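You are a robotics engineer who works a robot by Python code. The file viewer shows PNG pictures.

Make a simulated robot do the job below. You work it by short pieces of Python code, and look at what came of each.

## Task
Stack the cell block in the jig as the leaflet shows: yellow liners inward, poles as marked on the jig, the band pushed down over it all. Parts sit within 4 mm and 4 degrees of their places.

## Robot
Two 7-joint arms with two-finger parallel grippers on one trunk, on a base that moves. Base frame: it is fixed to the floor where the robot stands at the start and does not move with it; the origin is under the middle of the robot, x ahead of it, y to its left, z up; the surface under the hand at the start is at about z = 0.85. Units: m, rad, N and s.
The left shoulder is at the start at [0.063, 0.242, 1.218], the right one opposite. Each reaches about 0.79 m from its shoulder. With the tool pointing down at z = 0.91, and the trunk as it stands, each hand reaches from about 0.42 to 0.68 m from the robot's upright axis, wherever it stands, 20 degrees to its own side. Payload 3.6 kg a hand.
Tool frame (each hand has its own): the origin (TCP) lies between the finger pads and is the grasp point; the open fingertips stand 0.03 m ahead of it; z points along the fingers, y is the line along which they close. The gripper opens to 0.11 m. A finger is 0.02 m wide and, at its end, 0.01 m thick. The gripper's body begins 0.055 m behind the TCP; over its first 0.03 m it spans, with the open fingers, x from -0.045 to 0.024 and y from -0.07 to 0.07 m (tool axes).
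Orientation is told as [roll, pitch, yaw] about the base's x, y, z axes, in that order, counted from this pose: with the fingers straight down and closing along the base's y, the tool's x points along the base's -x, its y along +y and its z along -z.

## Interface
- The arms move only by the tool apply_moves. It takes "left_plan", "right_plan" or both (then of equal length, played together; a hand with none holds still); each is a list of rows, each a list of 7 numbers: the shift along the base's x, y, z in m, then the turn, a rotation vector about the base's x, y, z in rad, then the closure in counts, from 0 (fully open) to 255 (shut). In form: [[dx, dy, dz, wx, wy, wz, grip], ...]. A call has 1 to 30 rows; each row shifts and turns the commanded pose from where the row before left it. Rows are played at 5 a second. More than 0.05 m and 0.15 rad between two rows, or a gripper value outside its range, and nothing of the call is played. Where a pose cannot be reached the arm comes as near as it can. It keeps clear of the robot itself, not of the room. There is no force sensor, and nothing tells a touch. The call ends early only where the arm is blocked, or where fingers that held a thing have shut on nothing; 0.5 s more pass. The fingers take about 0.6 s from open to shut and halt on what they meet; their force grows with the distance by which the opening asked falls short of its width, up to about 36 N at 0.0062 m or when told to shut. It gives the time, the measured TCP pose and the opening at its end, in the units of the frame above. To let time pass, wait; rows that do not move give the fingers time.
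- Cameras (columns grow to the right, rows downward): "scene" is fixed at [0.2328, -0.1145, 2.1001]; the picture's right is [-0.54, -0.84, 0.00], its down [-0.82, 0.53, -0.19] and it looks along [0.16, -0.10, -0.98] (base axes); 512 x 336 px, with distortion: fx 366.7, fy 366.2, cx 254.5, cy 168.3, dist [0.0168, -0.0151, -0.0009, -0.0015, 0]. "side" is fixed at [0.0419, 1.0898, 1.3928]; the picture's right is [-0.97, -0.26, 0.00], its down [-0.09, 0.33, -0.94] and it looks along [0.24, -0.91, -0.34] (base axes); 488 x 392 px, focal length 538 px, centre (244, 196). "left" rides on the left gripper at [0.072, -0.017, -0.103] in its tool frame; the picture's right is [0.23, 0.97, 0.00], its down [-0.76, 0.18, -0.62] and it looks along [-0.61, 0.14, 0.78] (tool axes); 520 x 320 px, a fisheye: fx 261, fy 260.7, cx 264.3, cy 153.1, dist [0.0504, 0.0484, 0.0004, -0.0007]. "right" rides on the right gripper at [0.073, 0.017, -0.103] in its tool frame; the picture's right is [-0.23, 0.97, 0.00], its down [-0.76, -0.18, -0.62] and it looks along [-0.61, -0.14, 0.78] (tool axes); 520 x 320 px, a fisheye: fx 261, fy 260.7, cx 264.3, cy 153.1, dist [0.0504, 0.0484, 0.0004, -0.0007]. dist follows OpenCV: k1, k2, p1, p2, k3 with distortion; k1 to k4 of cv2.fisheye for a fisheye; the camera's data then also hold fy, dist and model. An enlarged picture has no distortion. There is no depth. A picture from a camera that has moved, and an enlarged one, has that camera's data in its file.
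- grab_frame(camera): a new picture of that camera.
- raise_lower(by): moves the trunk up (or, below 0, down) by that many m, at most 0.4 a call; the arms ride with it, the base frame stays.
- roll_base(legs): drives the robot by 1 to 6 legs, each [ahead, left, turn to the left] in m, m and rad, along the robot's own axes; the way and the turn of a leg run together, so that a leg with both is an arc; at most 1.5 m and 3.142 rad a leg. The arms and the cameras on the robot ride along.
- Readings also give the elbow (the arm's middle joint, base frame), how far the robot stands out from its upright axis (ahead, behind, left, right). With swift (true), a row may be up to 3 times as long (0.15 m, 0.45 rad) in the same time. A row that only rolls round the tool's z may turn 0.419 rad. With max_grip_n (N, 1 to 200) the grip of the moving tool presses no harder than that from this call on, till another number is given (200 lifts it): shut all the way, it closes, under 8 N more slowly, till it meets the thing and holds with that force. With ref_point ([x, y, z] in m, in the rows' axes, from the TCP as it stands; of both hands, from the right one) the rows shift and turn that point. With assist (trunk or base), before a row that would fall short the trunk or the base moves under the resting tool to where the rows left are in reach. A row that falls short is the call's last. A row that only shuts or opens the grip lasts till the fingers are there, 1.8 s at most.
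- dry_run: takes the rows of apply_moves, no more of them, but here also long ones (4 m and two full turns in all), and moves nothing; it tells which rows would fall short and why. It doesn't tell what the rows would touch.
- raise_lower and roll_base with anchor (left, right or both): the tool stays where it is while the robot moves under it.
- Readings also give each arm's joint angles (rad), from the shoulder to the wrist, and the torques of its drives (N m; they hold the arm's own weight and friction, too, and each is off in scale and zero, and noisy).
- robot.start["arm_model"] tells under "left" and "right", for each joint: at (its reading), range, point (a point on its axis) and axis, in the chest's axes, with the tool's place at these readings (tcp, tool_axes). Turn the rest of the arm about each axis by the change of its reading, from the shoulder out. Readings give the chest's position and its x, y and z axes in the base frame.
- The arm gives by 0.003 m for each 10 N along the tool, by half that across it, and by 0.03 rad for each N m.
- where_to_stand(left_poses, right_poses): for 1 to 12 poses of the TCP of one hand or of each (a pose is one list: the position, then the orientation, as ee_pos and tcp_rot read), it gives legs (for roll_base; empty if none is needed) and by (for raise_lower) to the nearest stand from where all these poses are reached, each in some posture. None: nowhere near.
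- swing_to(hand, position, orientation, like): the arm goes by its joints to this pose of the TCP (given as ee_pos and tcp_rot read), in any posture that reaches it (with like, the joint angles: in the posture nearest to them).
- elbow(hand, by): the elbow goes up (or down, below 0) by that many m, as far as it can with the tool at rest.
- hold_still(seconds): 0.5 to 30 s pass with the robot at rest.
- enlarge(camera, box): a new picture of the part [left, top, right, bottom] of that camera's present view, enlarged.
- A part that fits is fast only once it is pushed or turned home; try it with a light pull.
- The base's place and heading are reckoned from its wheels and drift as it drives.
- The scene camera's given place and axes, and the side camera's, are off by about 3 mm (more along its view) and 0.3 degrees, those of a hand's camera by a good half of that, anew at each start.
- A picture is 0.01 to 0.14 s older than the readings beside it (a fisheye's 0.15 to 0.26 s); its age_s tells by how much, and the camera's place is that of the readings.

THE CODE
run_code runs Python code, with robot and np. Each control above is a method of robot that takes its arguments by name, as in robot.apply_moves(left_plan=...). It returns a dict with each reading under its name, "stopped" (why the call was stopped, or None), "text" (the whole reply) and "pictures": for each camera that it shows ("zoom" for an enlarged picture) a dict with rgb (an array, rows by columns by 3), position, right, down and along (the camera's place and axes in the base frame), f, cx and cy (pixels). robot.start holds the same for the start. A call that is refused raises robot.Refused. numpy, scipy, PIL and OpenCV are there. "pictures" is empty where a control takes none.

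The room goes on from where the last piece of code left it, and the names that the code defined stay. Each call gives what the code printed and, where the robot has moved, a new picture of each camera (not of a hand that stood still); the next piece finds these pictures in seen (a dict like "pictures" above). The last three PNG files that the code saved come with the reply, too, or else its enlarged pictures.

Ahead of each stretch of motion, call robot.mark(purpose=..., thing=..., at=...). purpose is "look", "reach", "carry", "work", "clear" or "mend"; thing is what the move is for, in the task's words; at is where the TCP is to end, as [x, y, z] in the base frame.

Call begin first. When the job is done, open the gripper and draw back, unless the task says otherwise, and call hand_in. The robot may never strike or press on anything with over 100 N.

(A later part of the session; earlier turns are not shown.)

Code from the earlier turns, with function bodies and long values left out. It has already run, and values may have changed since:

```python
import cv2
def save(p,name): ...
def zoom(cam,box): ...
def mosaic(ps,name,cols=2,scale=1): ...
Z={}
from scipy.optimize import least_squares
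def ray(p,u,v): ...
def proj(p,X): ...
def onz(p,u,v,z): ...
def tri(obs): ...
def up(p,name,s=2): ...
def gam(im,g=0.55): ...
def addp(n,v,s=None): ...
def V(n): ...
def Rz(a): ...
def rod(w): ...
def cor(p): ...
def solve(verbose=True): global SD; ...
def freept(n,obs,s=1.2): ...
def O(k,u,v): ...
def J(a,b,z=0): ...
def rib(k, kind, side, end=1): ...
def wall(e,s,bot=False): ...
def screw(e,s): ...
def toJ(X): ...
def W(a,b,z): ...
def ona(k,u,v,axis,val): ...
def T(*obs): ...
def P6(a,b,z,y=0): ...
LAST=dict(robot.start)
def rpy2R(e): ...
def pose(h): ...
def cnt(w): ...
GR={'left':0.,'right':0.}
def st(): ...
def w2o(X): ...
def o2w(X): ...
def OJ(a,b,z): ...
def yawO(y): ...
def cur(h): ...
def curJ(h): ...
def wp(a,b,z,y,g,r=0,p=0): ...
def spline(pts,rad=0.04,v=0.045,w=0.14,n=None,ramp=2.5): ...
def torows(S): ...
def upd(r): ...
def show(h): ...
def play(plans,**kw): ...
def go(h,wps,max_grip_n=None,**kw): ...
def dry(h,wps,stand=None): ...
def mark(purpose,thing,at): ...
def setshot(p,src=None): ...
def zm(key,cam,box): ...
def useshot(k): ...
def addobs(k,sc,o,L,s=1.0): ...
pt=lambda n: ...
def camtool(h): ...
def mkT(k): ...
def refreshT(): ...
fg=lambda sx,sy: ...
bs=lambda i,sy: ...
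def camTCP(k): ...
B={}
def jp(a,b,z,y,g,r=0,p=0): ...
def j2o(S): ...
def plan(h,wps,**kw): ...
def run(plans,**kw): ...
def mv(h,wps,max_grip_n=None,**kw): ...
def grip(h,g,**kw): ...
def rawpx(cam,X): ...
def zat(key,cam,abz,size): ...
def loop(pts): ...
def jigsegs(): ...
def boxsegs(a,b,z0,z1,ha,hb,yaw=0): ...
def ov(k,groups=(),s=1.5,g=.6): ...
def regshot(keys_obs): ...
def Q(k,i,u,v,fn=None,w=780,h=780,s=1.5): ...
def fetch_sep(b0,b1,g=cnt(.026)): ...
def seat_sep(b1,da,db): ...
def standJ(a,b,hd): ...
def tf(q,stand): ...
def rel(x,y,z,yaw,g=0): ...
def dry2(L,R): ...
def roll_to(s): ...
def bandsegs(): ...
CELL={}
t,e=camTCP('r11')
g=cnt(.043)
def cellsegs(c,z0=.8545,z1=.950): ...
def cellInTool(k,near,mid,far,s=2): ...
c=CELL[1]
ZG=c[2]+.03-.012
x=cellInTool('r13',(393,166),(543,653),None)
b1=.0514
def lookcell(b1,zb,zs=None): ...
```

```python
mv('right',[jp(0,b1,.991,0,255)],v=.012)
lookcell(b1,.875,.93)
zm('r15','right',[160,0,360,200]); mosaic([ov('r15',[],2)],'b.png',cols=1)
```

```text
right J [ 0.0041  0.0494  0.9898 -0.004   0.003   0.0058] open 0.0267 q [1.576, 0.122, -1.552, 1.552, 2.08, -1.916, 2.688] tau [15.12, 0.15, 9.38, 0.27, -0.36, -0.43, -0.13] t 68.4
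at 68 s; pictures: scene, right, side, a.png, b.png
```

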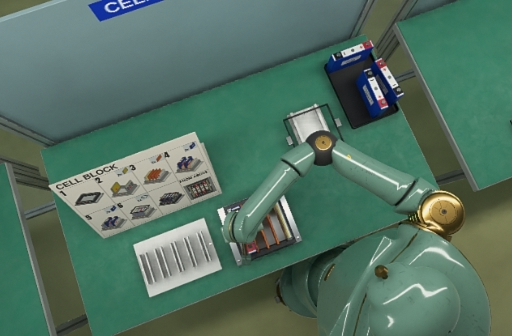

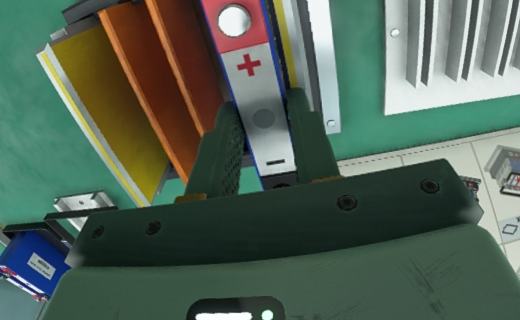

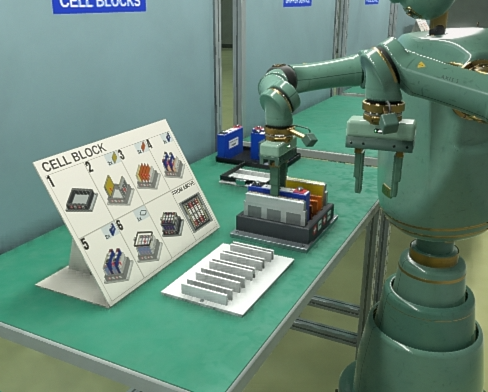

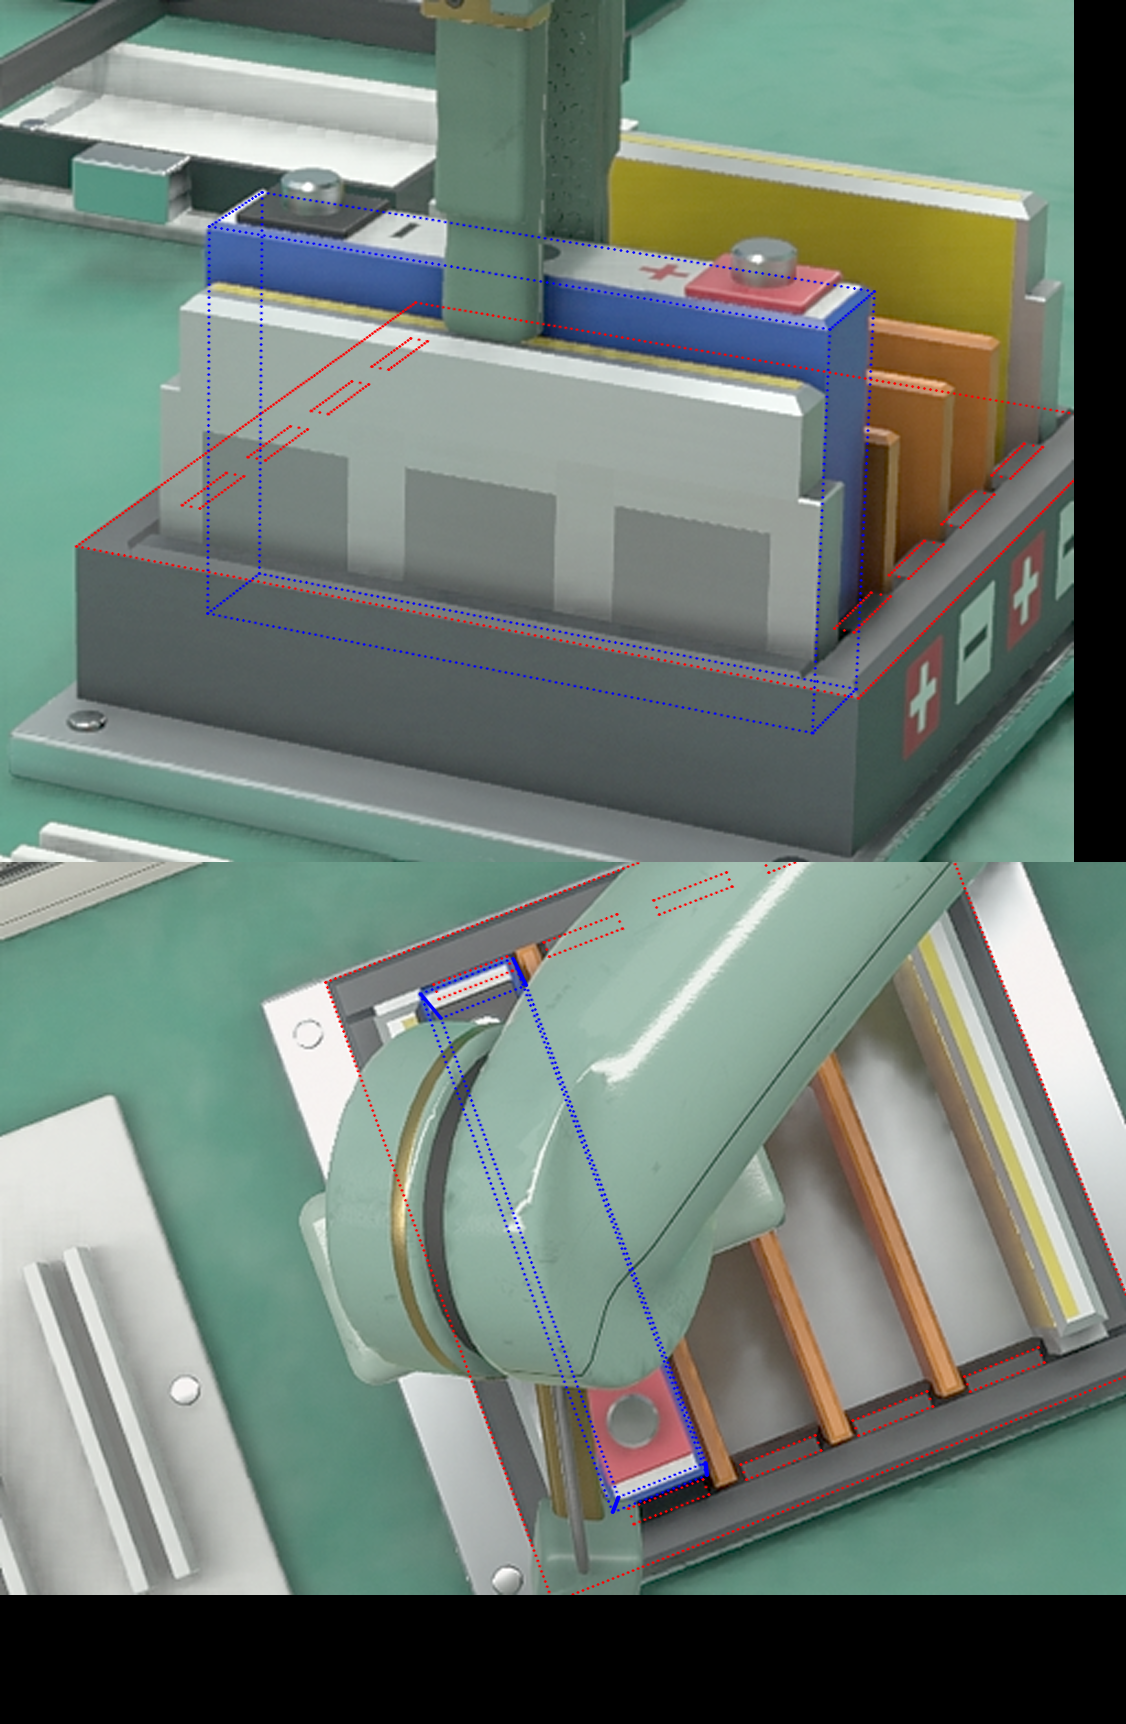

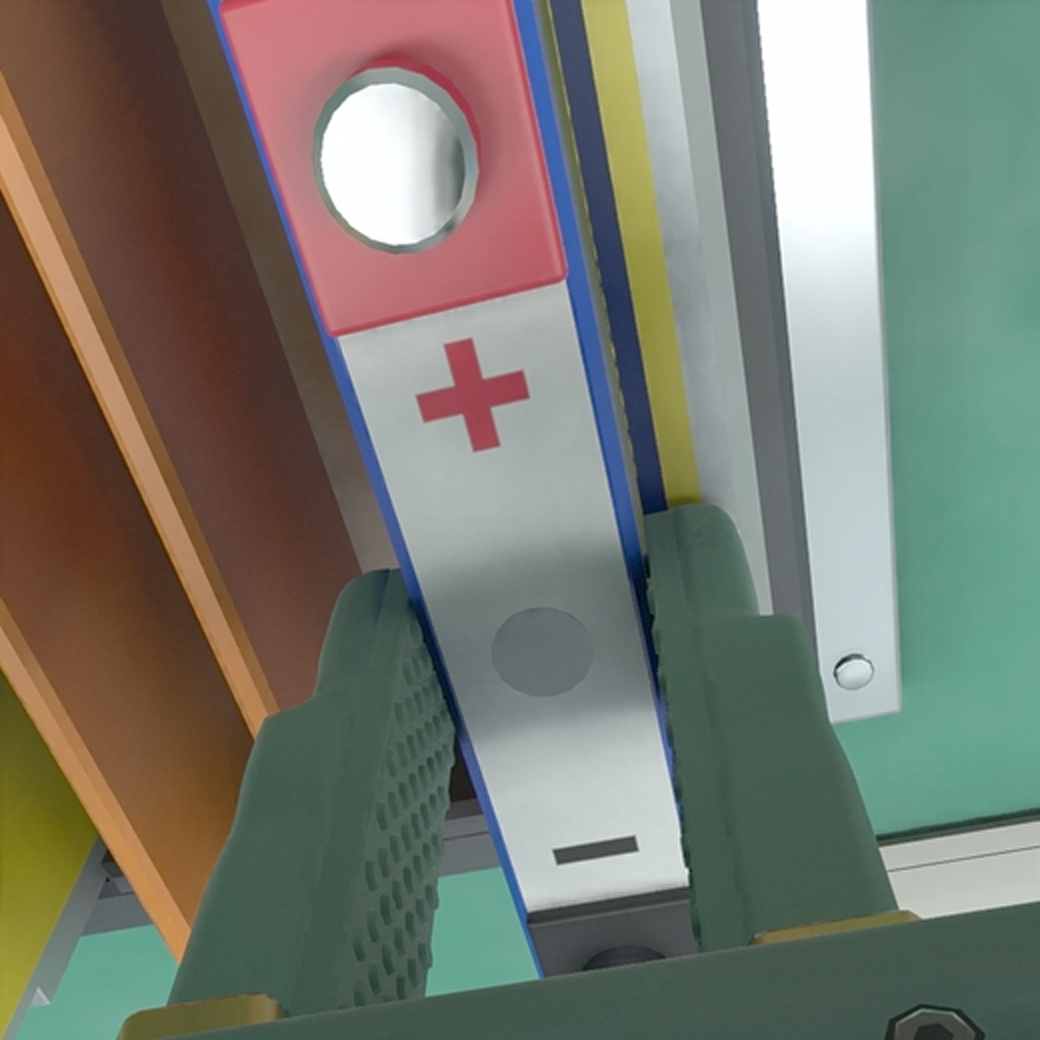

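```python
def ease():
    upd(robot.apply_moves(right_plan=[[0]*6+[cnt(w)] for w in(.0265,.0265,.036)])); GR['right']=cnt(.036); show('right')
ease()
lookcell(b1,.8622,.93)
```

```text
right J [0.0042 0.0492 0.9897 0.005  0.003  0.0058] open 0.0359 q [1.574, 0.126, -1.55, 1.559, 2.068, -1.909, 2.688] tau [12.05, -0.12, 6.62, 0.87, 0.0, -0.01, 0.06] t 69.8
at 70 s; pictures: scene, right, side, a.png
```

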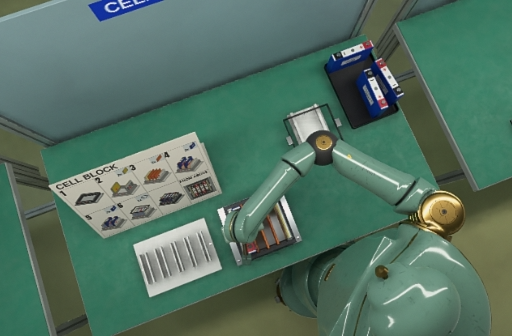

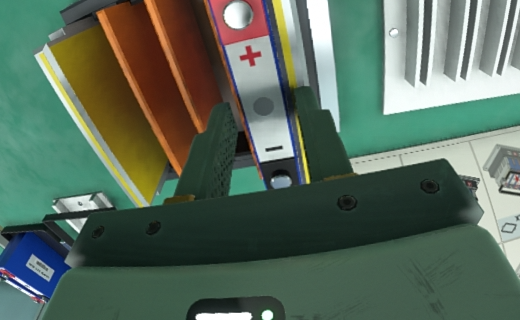

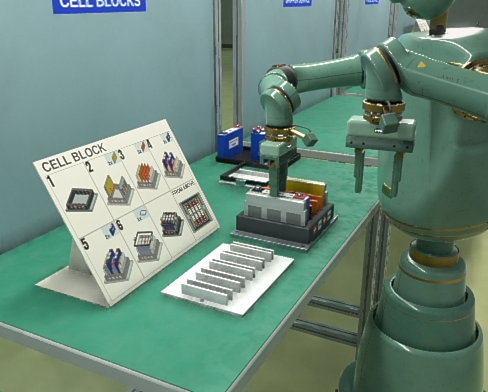

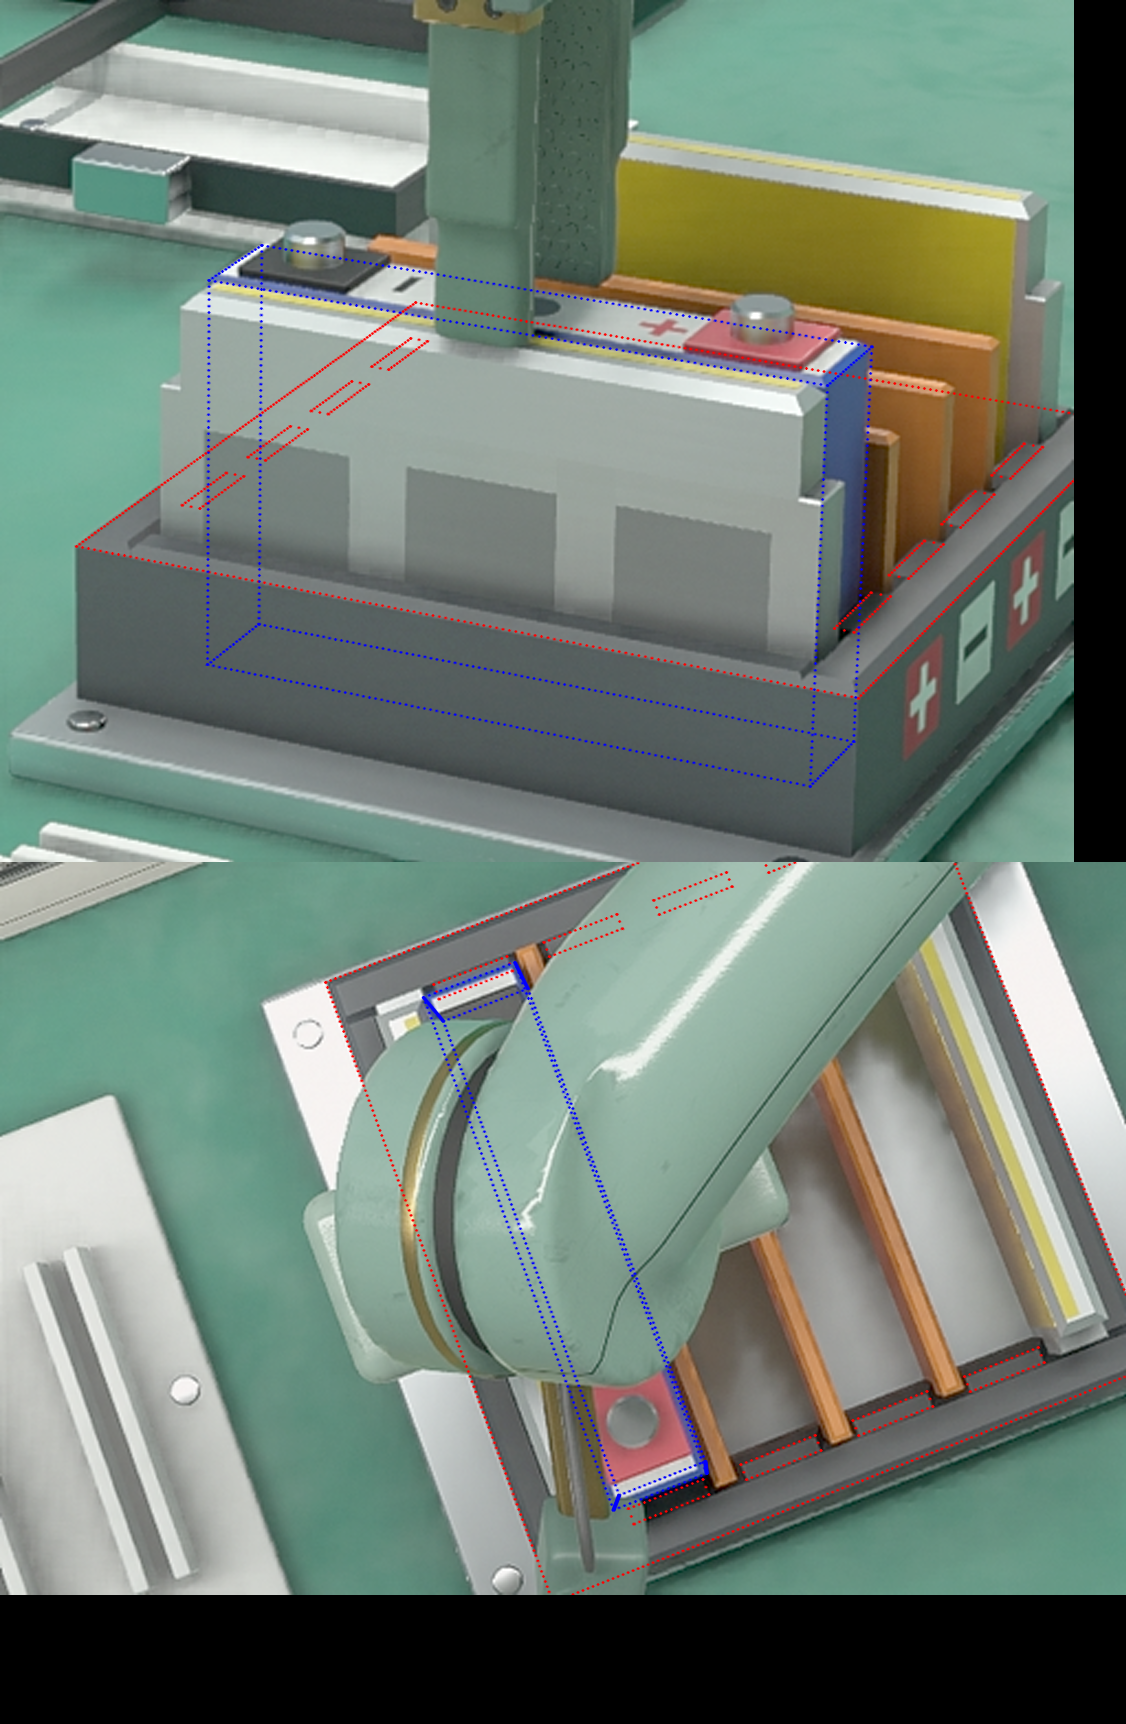

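```python
def fetch_cell(i,b1,depth,zb,via=None):
    c=CELL[i]; g=cnt(.042); zg=c[2]+.03-depth; b=B['right'][1]
    mark('reach','cell',OJ(c[0],c[1],zg))
    mv('right',[jp(0,b,1.04,0,GR['right']),jp(c[0],c[1],1.04,c[3],g),jp(c[0],c[1],zg,c[3],g)],rad=[.03,.03])
    grip('right',255); assert .024<LAST['right_opening']<.029
    mark('carry','cell',OJ(0,b1,zg+.008))
    H=zg-.8545
    mv('right',[jp(c[0],c[1],H+(.945 if via is None else .985),c[3],255),via if via is not None else jp(.15,-.30,H+.99,0,255),jp(0,b1,H+.99,0,255),jp(0,b1,H+zb+.001,0,255)],rad=[.05 if via is None else .015,.1,.015],v=.04)
    lookcell(b1,zb)
fetch_cell(2,-.0171,.018,.944)
```

```text
right J [ 0.2782 -0.5247  0.9613  0.002  -0.001  -0.0062] open 0.0418 q [1.501, 1.742, -1.62, 1.703, 2.042, -1.585, 1.082] tau [3.99, 2.85, 6.21, 0.19, -0.07, 0.12, -0.01] t 74.1
right J [ 0.2803 -0.5225  0.9614  0.002  -0.001  -0.0062] open 0.0266 q [1.499, 1.738, -1.62, 1.702, 2.042, -1.585, 1.082] tau [4.18, 3.63, 7.31, -0.22, -0.16, -0.04, 0.04] t 75.0
right J [ 0.0025 -0.0186  1.0527 -0.001  -0.003   0.0008] open 0.0266 q [1.798, 0.314, -1.611, 1.868, 2.258, -1.864, 2.787] tau [13.27, 1.36, 9.1, -0.56, 0.01, 0.07, 0.05] t 79.8
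at 80 s; pictures: scene, right, side, a.png
```

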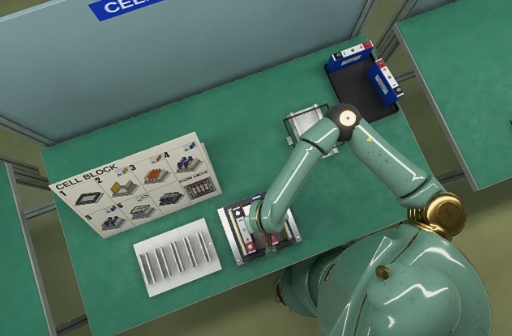

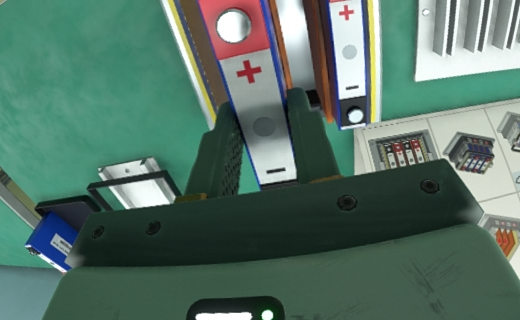

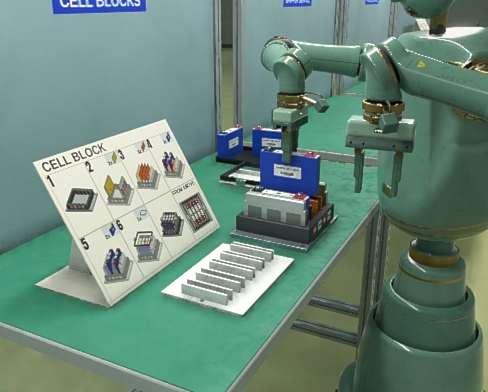

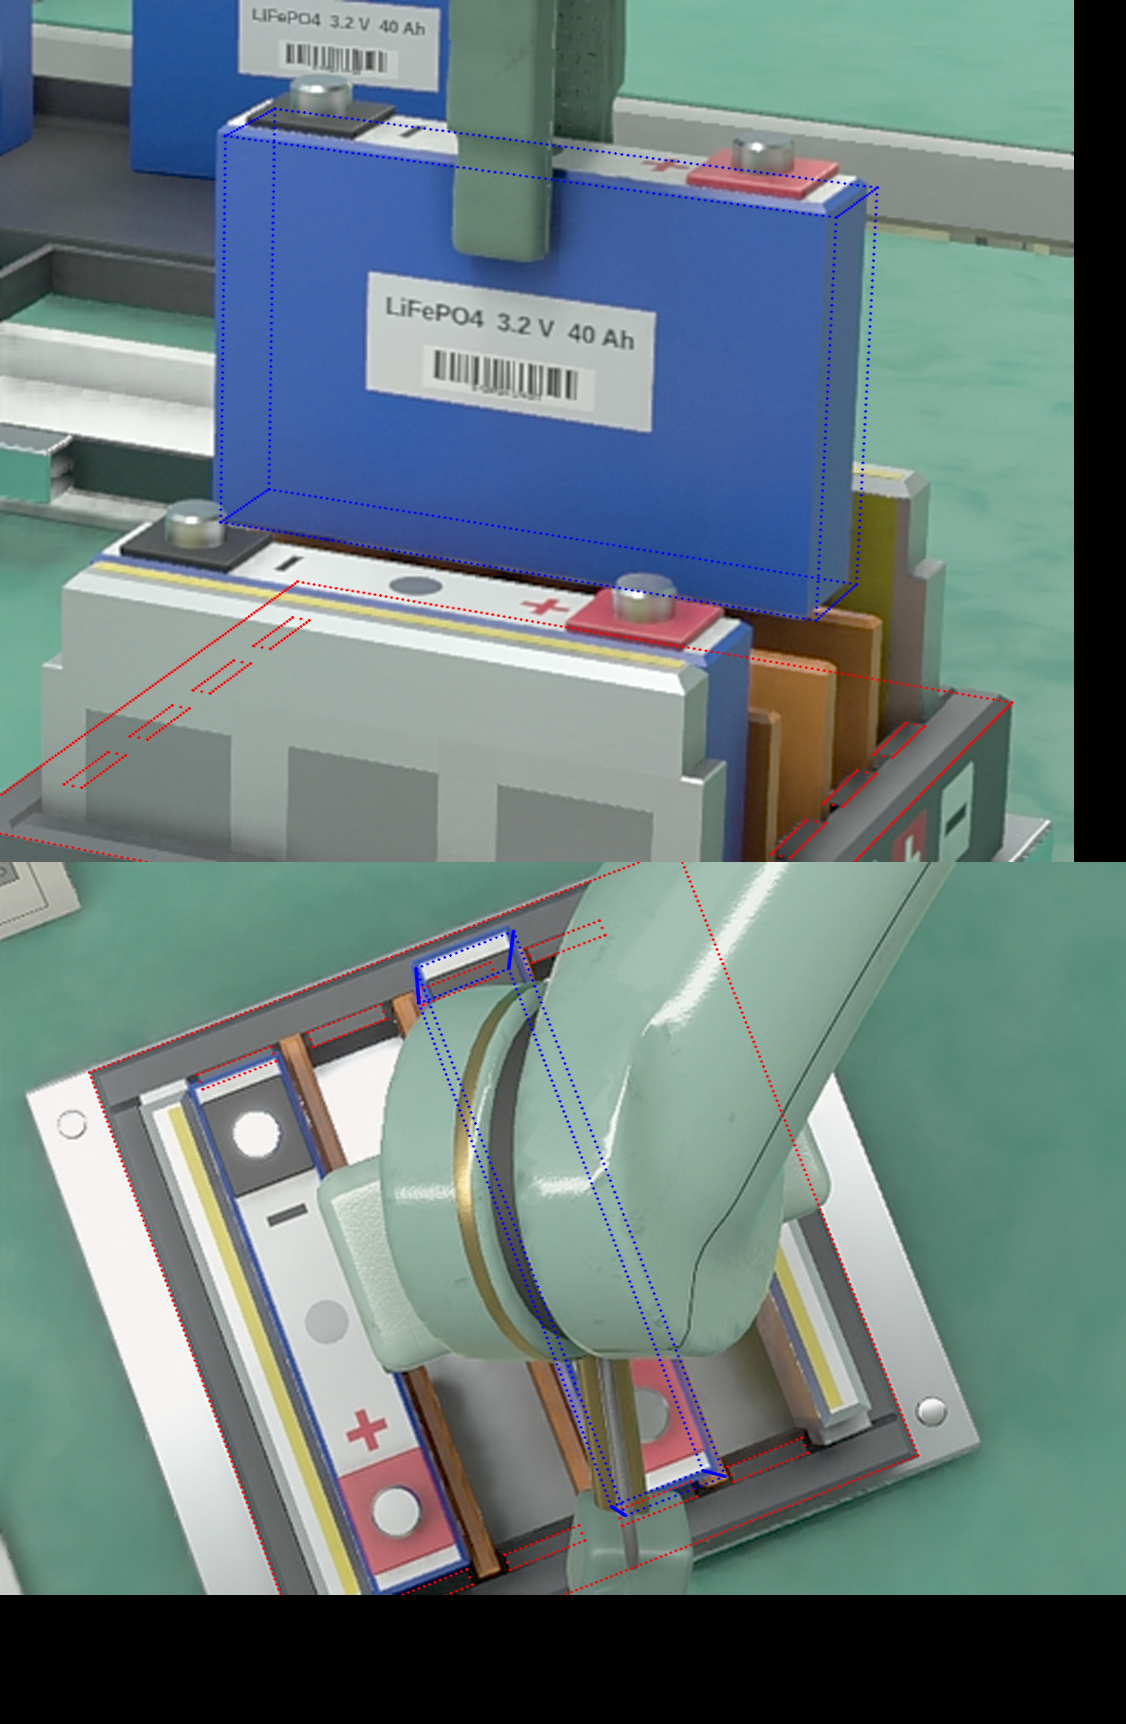

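```python
def ortho(k,z,ar,br,res=.0001,grid=.005):
    A=np.arange(ar[1],ar[0],-res)-res/2; Bb=np.arange(br[1],br[0],-res)-res/2
    aa,bb=np.meshgrid(A,Bb,indexing='ij'); j=V('jig')
    X=np.stack([aa,bb,0*aa],-1)@Rz(j[3]).T+j[:3]; X[...,2]=z
    uv=proj(cor(Z[k]),X).astype(np.float32)-.5
    return cv2.remap(gam(Z[k]['rgb'],.7),uv[...,0],uv[...,1],cv2.INTER_CUBIC)
def ends(b1,z,ha=.074,hb=.0135,name='b.png'):
    ims=[]
    for e in(1,-1):
        zat('se','scene',(e*.07,b1,z),60)
        im=ortho('se',z,(e*.068-.025,e*.068+.025),(b1-.025,b1+.025))
        for s in(1,-1): im[::6,int(250+s*hb*1e4)]=(255,255,0)
        im[int(250-e*(ha-.068)*1e4),::6]=(255,255,0); ims.append(im)
    mosaic(ims,name)
ends(-.0171,1.0405)
```

```text
at 80 s; pictures: b.png
```

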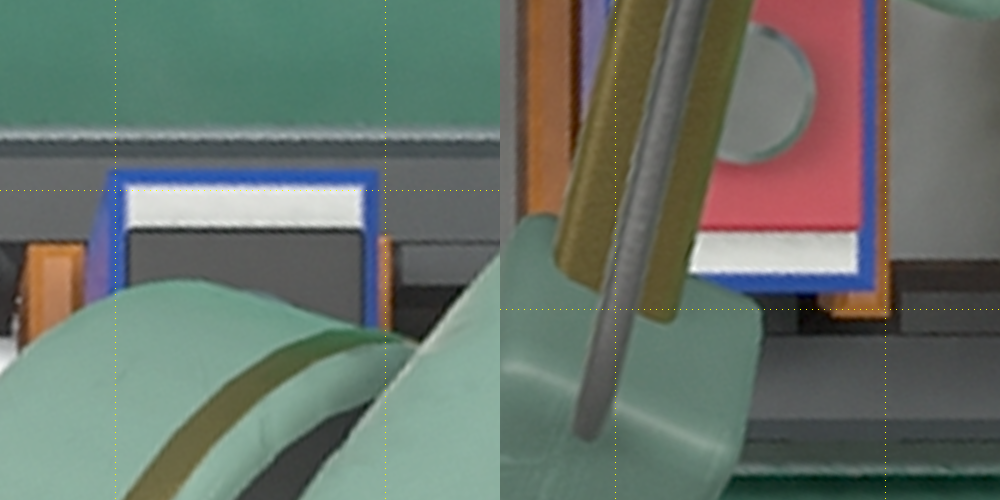

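```python
def seat_cell(b1,da,db,dy,drop,zb):
    B['right'][0]+=da;B['right'][1]+=db;B['right'][5]+=dy; z=B['right'][2]
    mv('right',[jp(0,b1,z-.004,0,255),jp(0,b1,z-drop,0,255)],v=.012,rad=.002)
    lookcell(b1,zb,.93)
seat_cell(-.0171,.0021,.0008,-.002,.0828,.8622)
```

```text
right J [ 0.001  -0.0192  0.97    0.     -0.002   0.0068] open 0.0266 q [1.599, 0.312, -1.653, 1.868, 2.016, -1.803, 2.765] tau [13.33, 0.06, 9.12, 1.16, 0.0, -0.07, -0.01] t 82.2
at 82 s; pictures: scene, right, side, a.png
```

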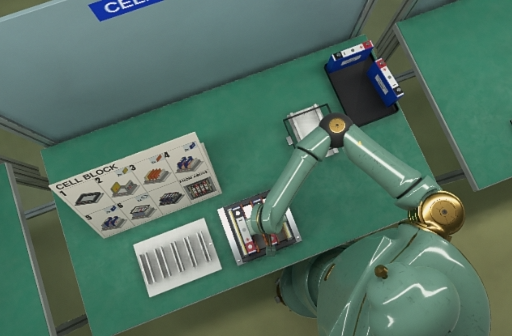

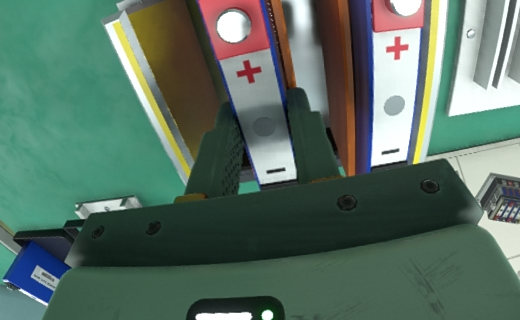

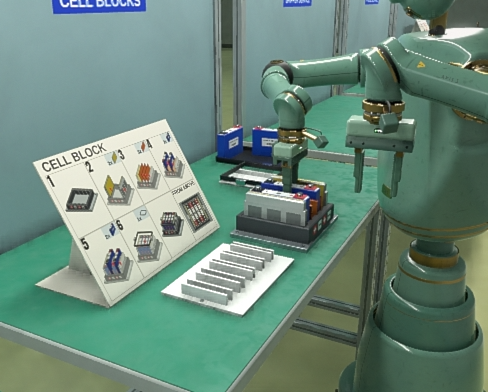

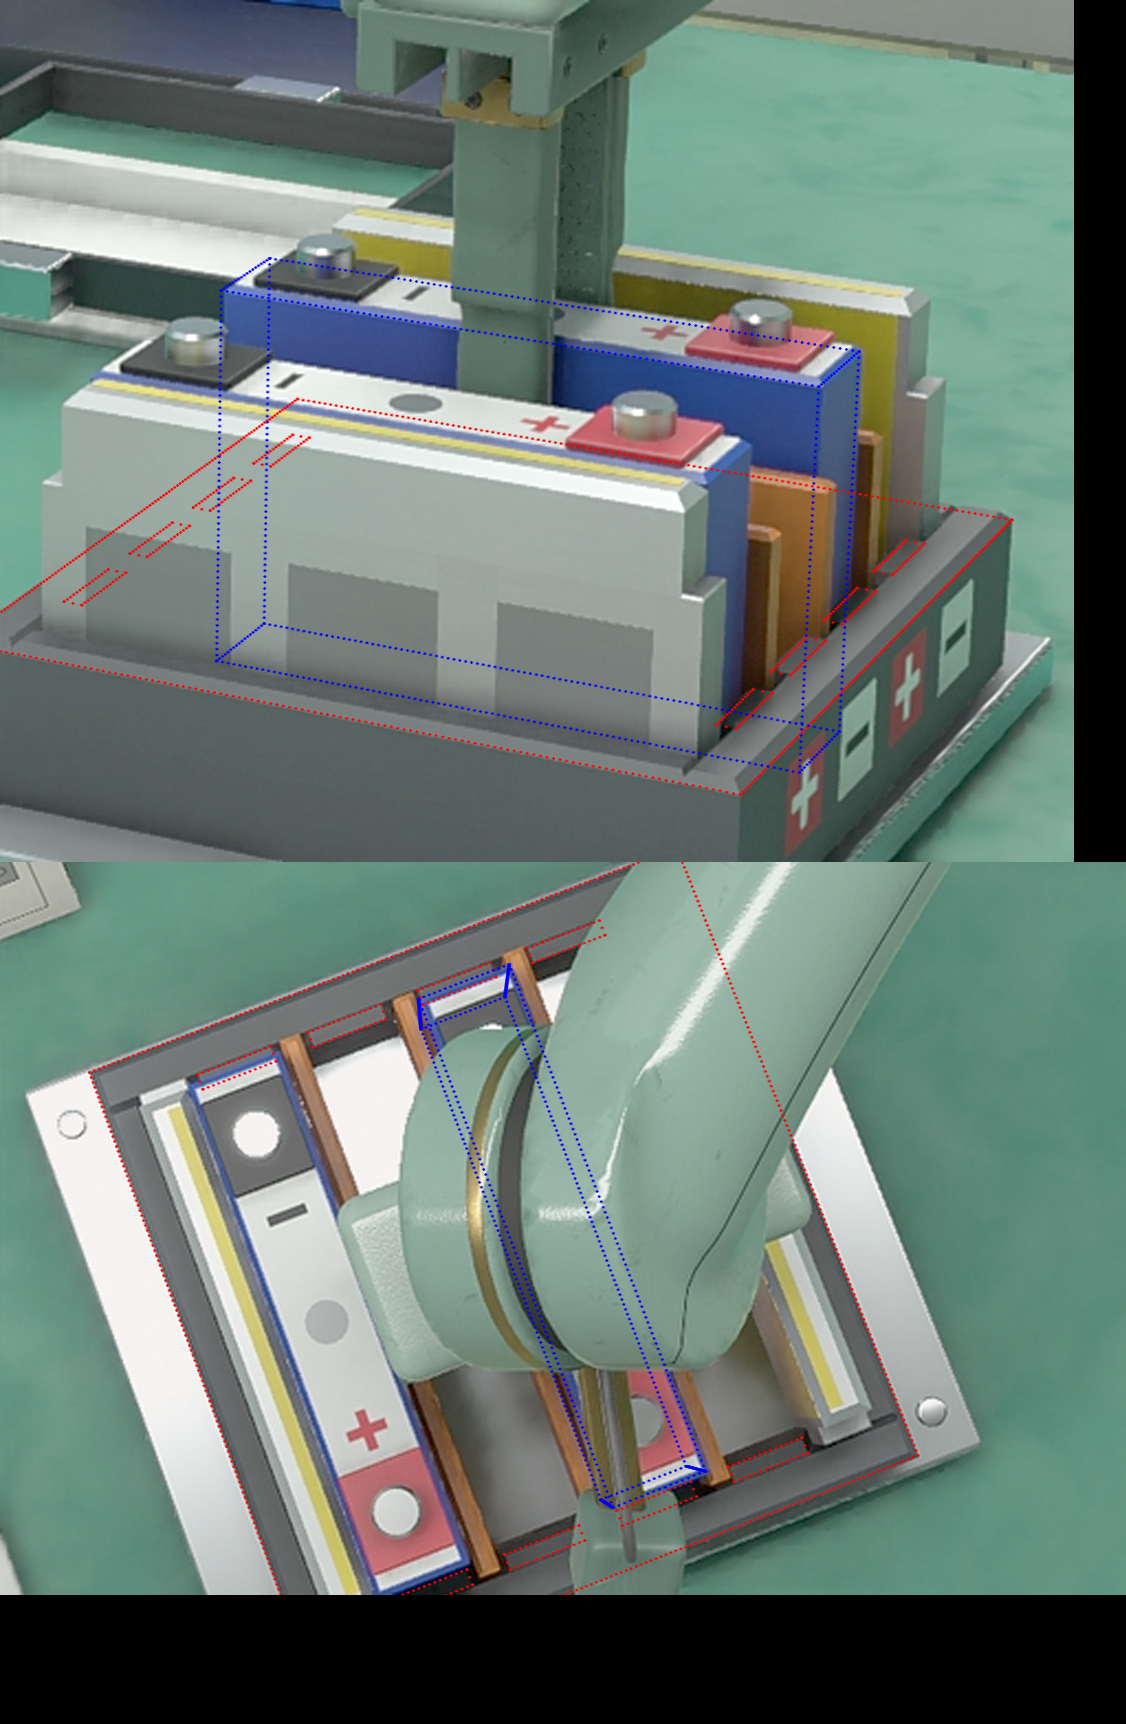

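```python
mark('clear','cell',OJ(*B['right'][:3]))
grip('right',cnt(.038))
B['right'][1]-=.0015; B['right'][5]+=.003
fetch_cell(3,.0171,.0105,.944)
ends(.0171,1.040)
```

```text
right J [ 0.0005 -0.0191  0.9699  0.002  -0.002   0.0068] open 0.0378 q [1.599, 0.316, -1.653, 1.868, 2.014, -1.801, 2.763] tau [11.41, 0.59, 6.48, 0.8, 0.04, -0.03, 0.09] t 82.8
right J [ 0.2987 -0.5786  0.9675  0.001   0.      0.1168] open 0.0407 q [1.635, 1.754, -1.717, 1.513, 2.084, -1.639, 0.777] tau [2.96, 1.03, 6.84, -0.35, 0.05, 0.05, 0.1] t 87.8
right J [ 0.3001 -0.5794  0.9687  0.002   0.      0.1168] open 0.0266 q [1.635, 1.752, -1.716, 1.51, 2.087, -1.641, 0.777] tau [4.02, 1.07, 6.58, 0.07, 0.03, 0.08, 0.04] t 88.3
right J [ 0.0019  0.0156  1.0599  0.002  -0.005   0.0068] open 0.0266 q [1.792, 0.222, -1.581, 1.726, 2.281, -1.906, 2.758] tau [13.45, 1.36, 9.28, -0.42, -0.01, 0.03, 0.04] t 93.6
at 94 s; pictures: scene, right, side, a.png, b.png
```

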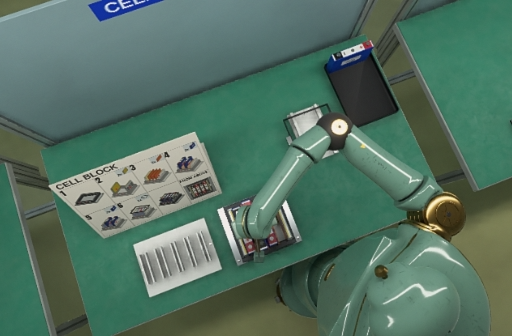

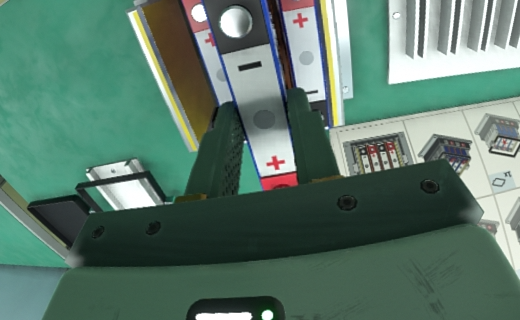

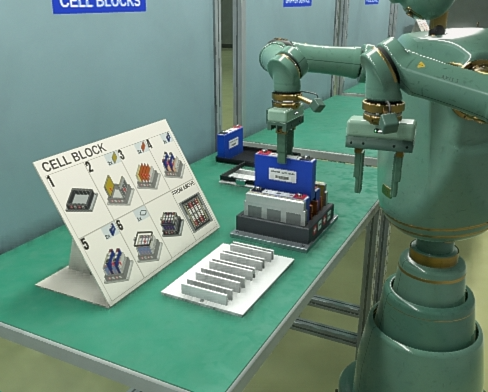

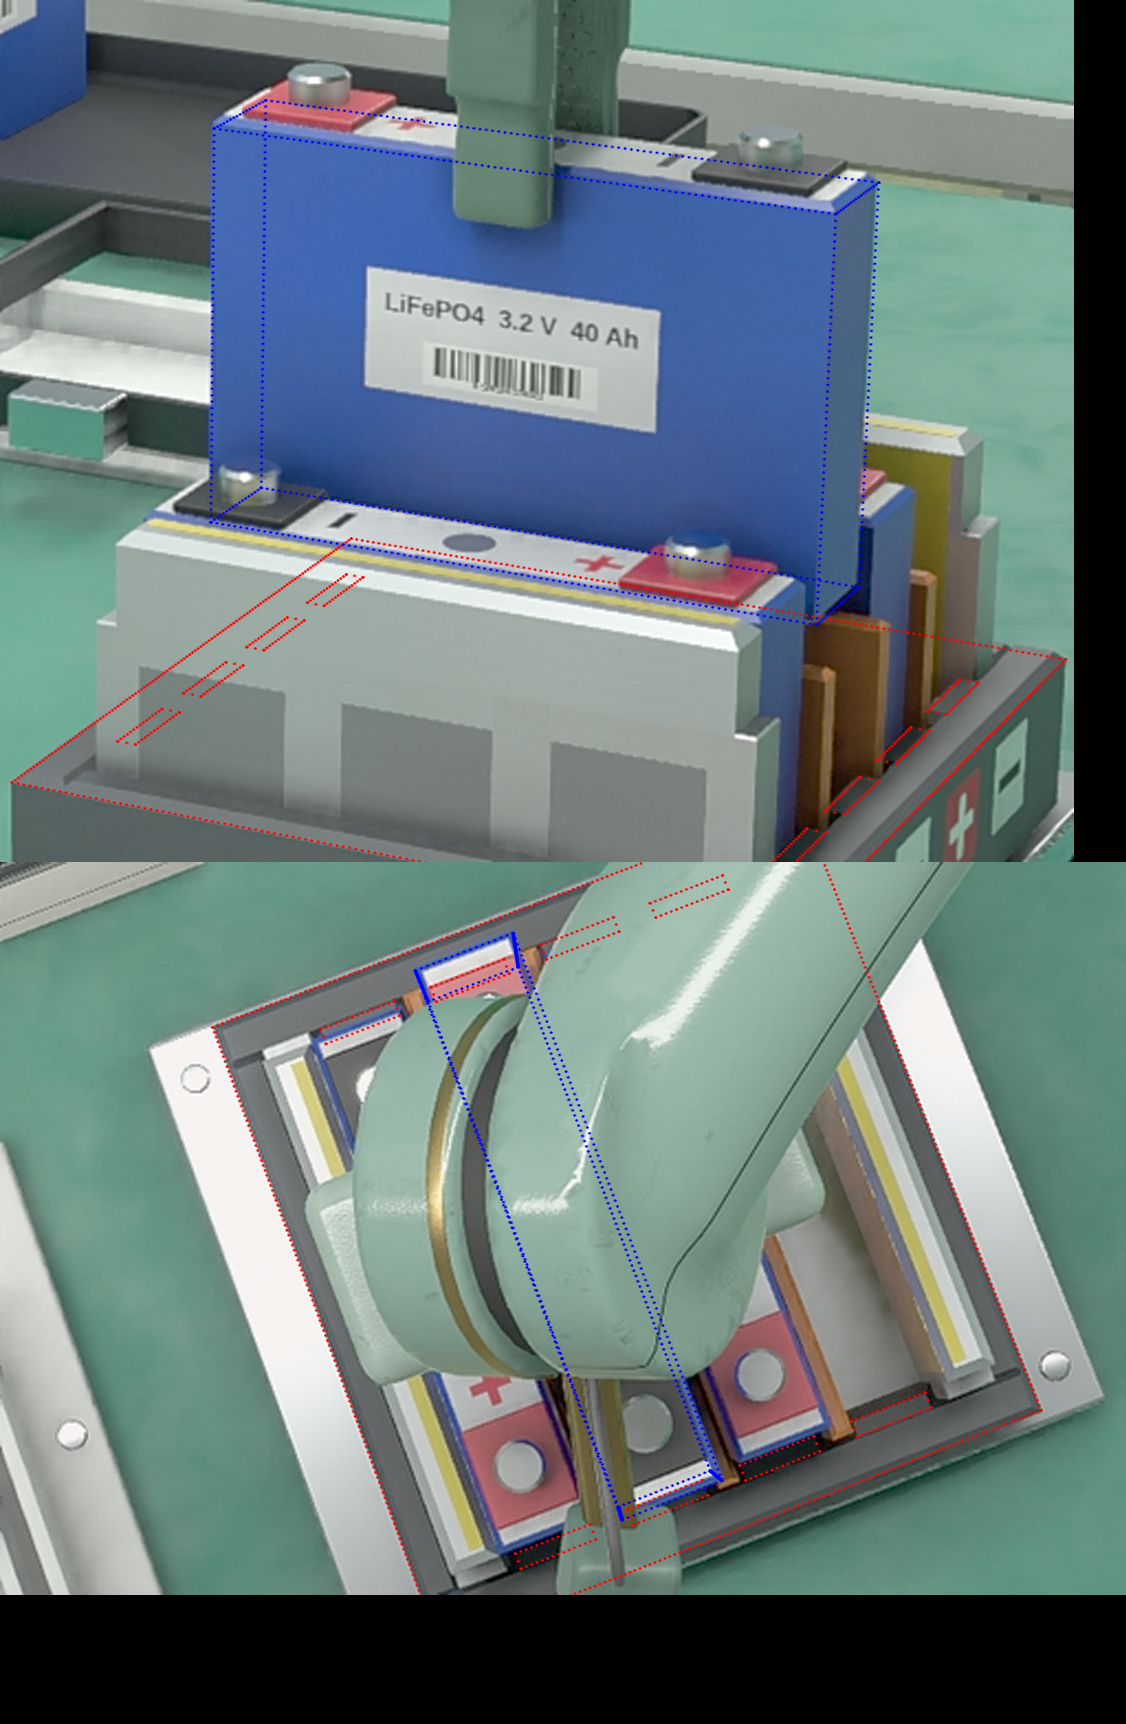

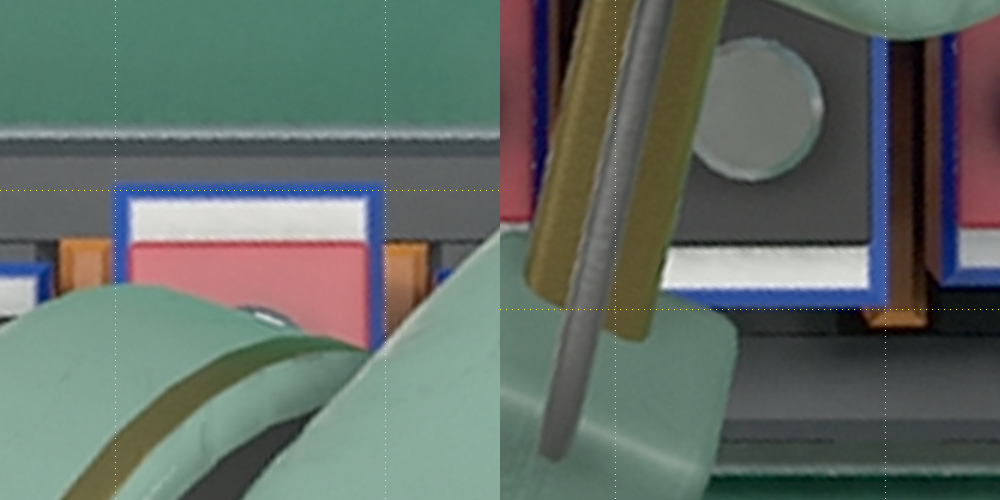

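```python
seat_cell(.0171,.0006,0,.002,.0698,.875)
```

```text
right J [-0.0007  0.0156  0.991   0.002  -0.007   0.0068] open 0.0266 q [1.621, 0.216, -1.611, 1.724, 2.077, -1.852, 2.74] tau [13.93, -1.07, 9.11, 0.54, 0.16, 0.13, 0.05] t 95.5
at 96 s; pictures: scene, right, side, a.png
```

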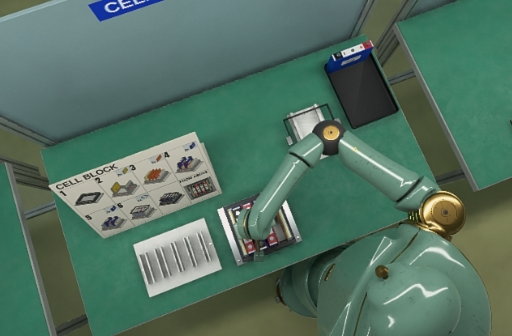

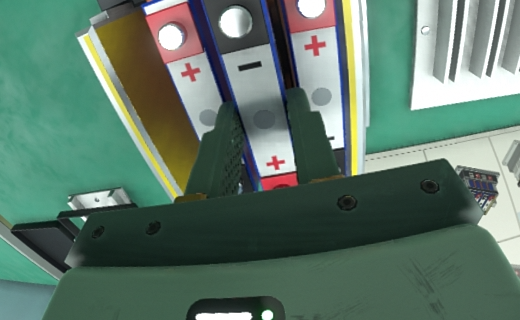

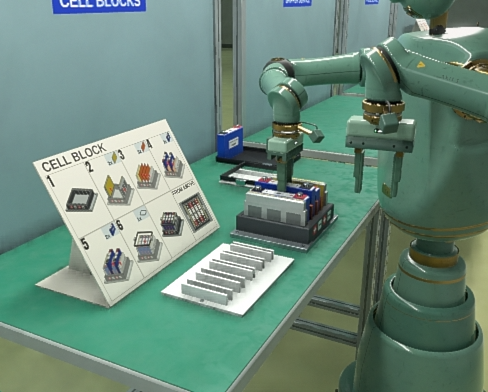

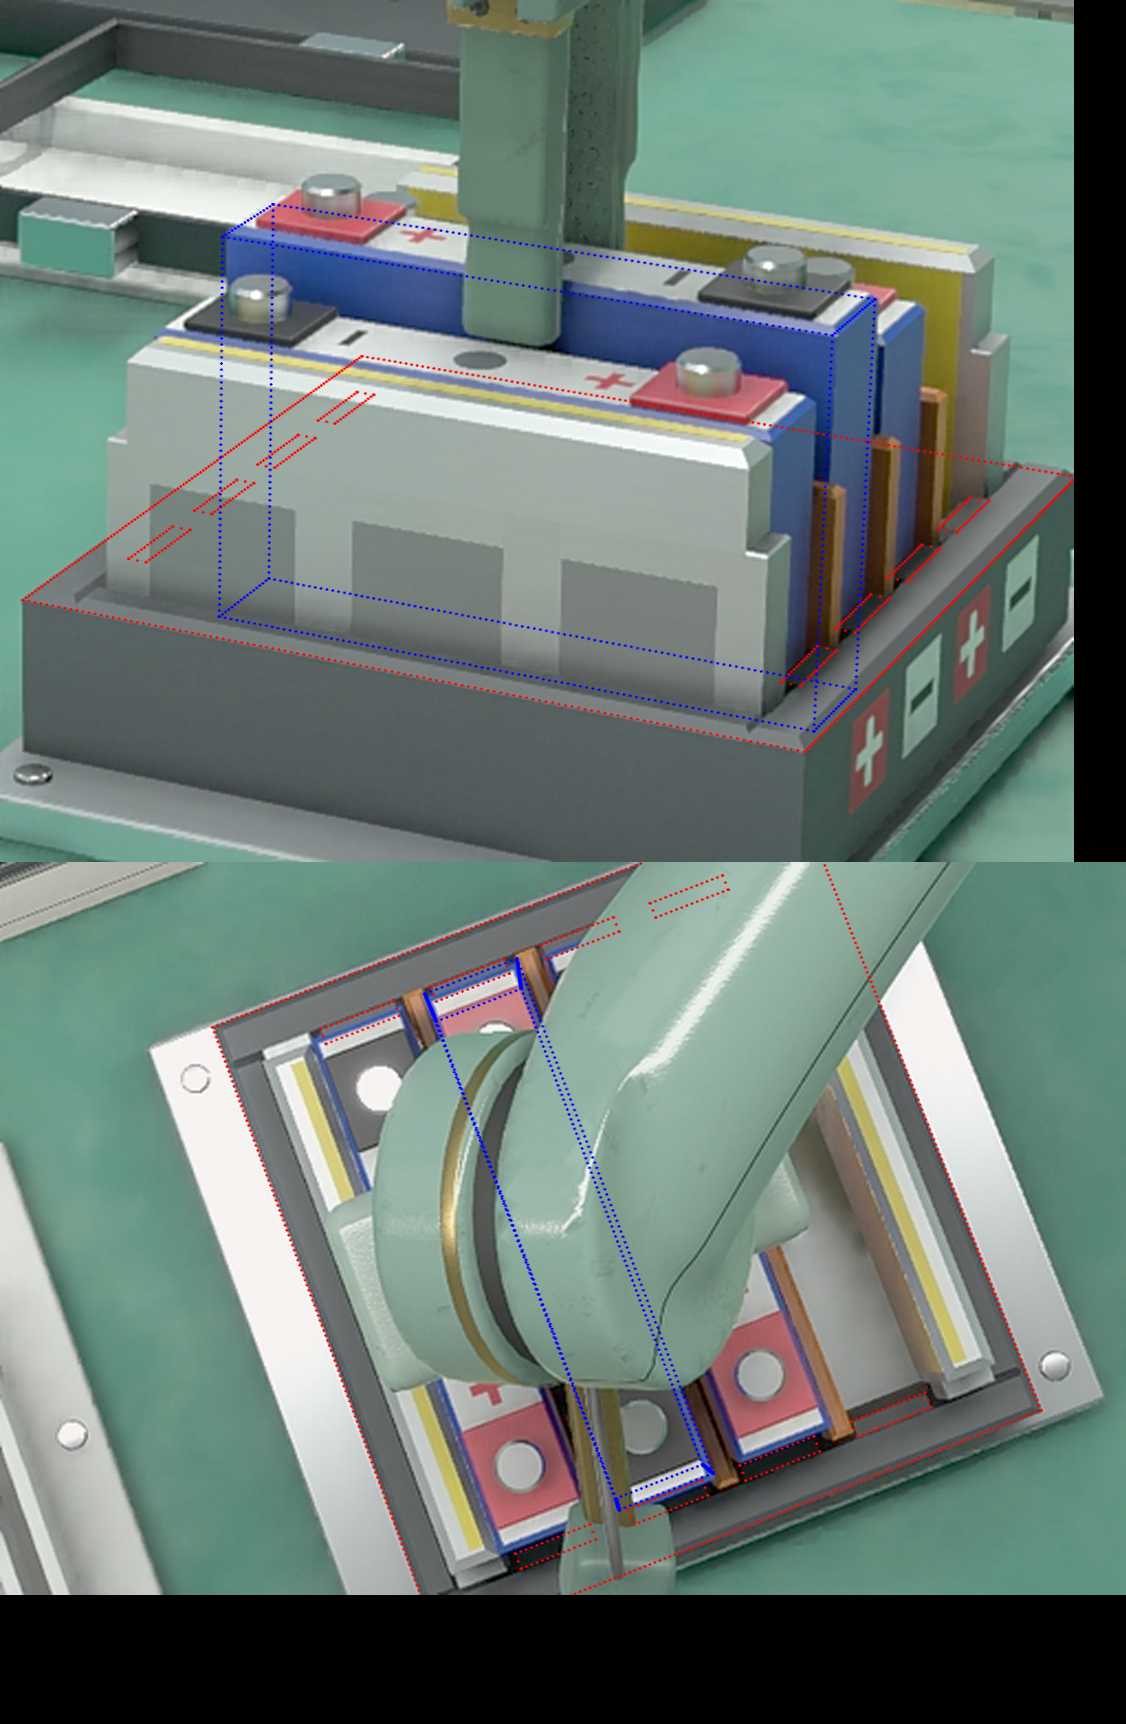

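```python
ease()
c=CELL[4]
print('far edge',ona(*O('s_cells',0,632),2,.85),ona(*O('s_cells',380,503),2,.85))
t=dry('right',[wp(0,.017,1.04,0,0),wp(c[0],c[1],1.04,c[3],0),wp(c[0],c[1],.97,c[3],0),wp(c[0],c[1],1.06,c[3],0),wp(.08,-.15,1.106,-.25,0),wp(0,-.051,1.106,0,0),wp(0,-.051,.99,0,0)])['text']; print(t); assert t.startswith('every')
b1=-.0514; g=cnt(.044); zg=c[2]+.03-.0105; H=zg-.8545
mark('reach','cell',OJ(c[0],c[1],zg))
mv('right',[jp(0,.0171,1.04,0,GR['right']),jp(c[0],c[1],1.04,c[3],g),jp(c[0],c[1],zg,c[3],g)],rad=[.03,.03])
zm('r16','right',[160,0,360,200]); up(Z['r16'],'a.png')
zat('d16','side',(0,0,.93),100); mosaic([ov('d16',[cellsegs([0,.0171,0,0],.8637,.9577)],2)],'b.png',cols=1)
```

```text
right J [-0.0011  0.0159  0.991   0.005   0.002   0.0048] open 0.0354 q [1.618, 0.218, -1.606, 1.723, 2.077, -1.847, 2.733] tau [11.24, 0.51, 6.78, 0.38, 0.05, 0.03, 0.04] t 96.6
far edge [ 0.5164 -0.313   0.85  ] [ 0.5108 -0.6162  0.85  ]
every row is in reach
right J [ 0.4309 -0.5083  0.9703 -0.002  -0.001  -1.5562] open 0.0447 q [1.529, 1.178, -1.545, 0.719, 2.157, -1.735, 2.274] tau [9.14, 3.62, 4.14, 0.13, 0.04, 0.03, 0.04] t 101.4
at 101 s; pictures: scene, right, side, a.png, b.png
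```

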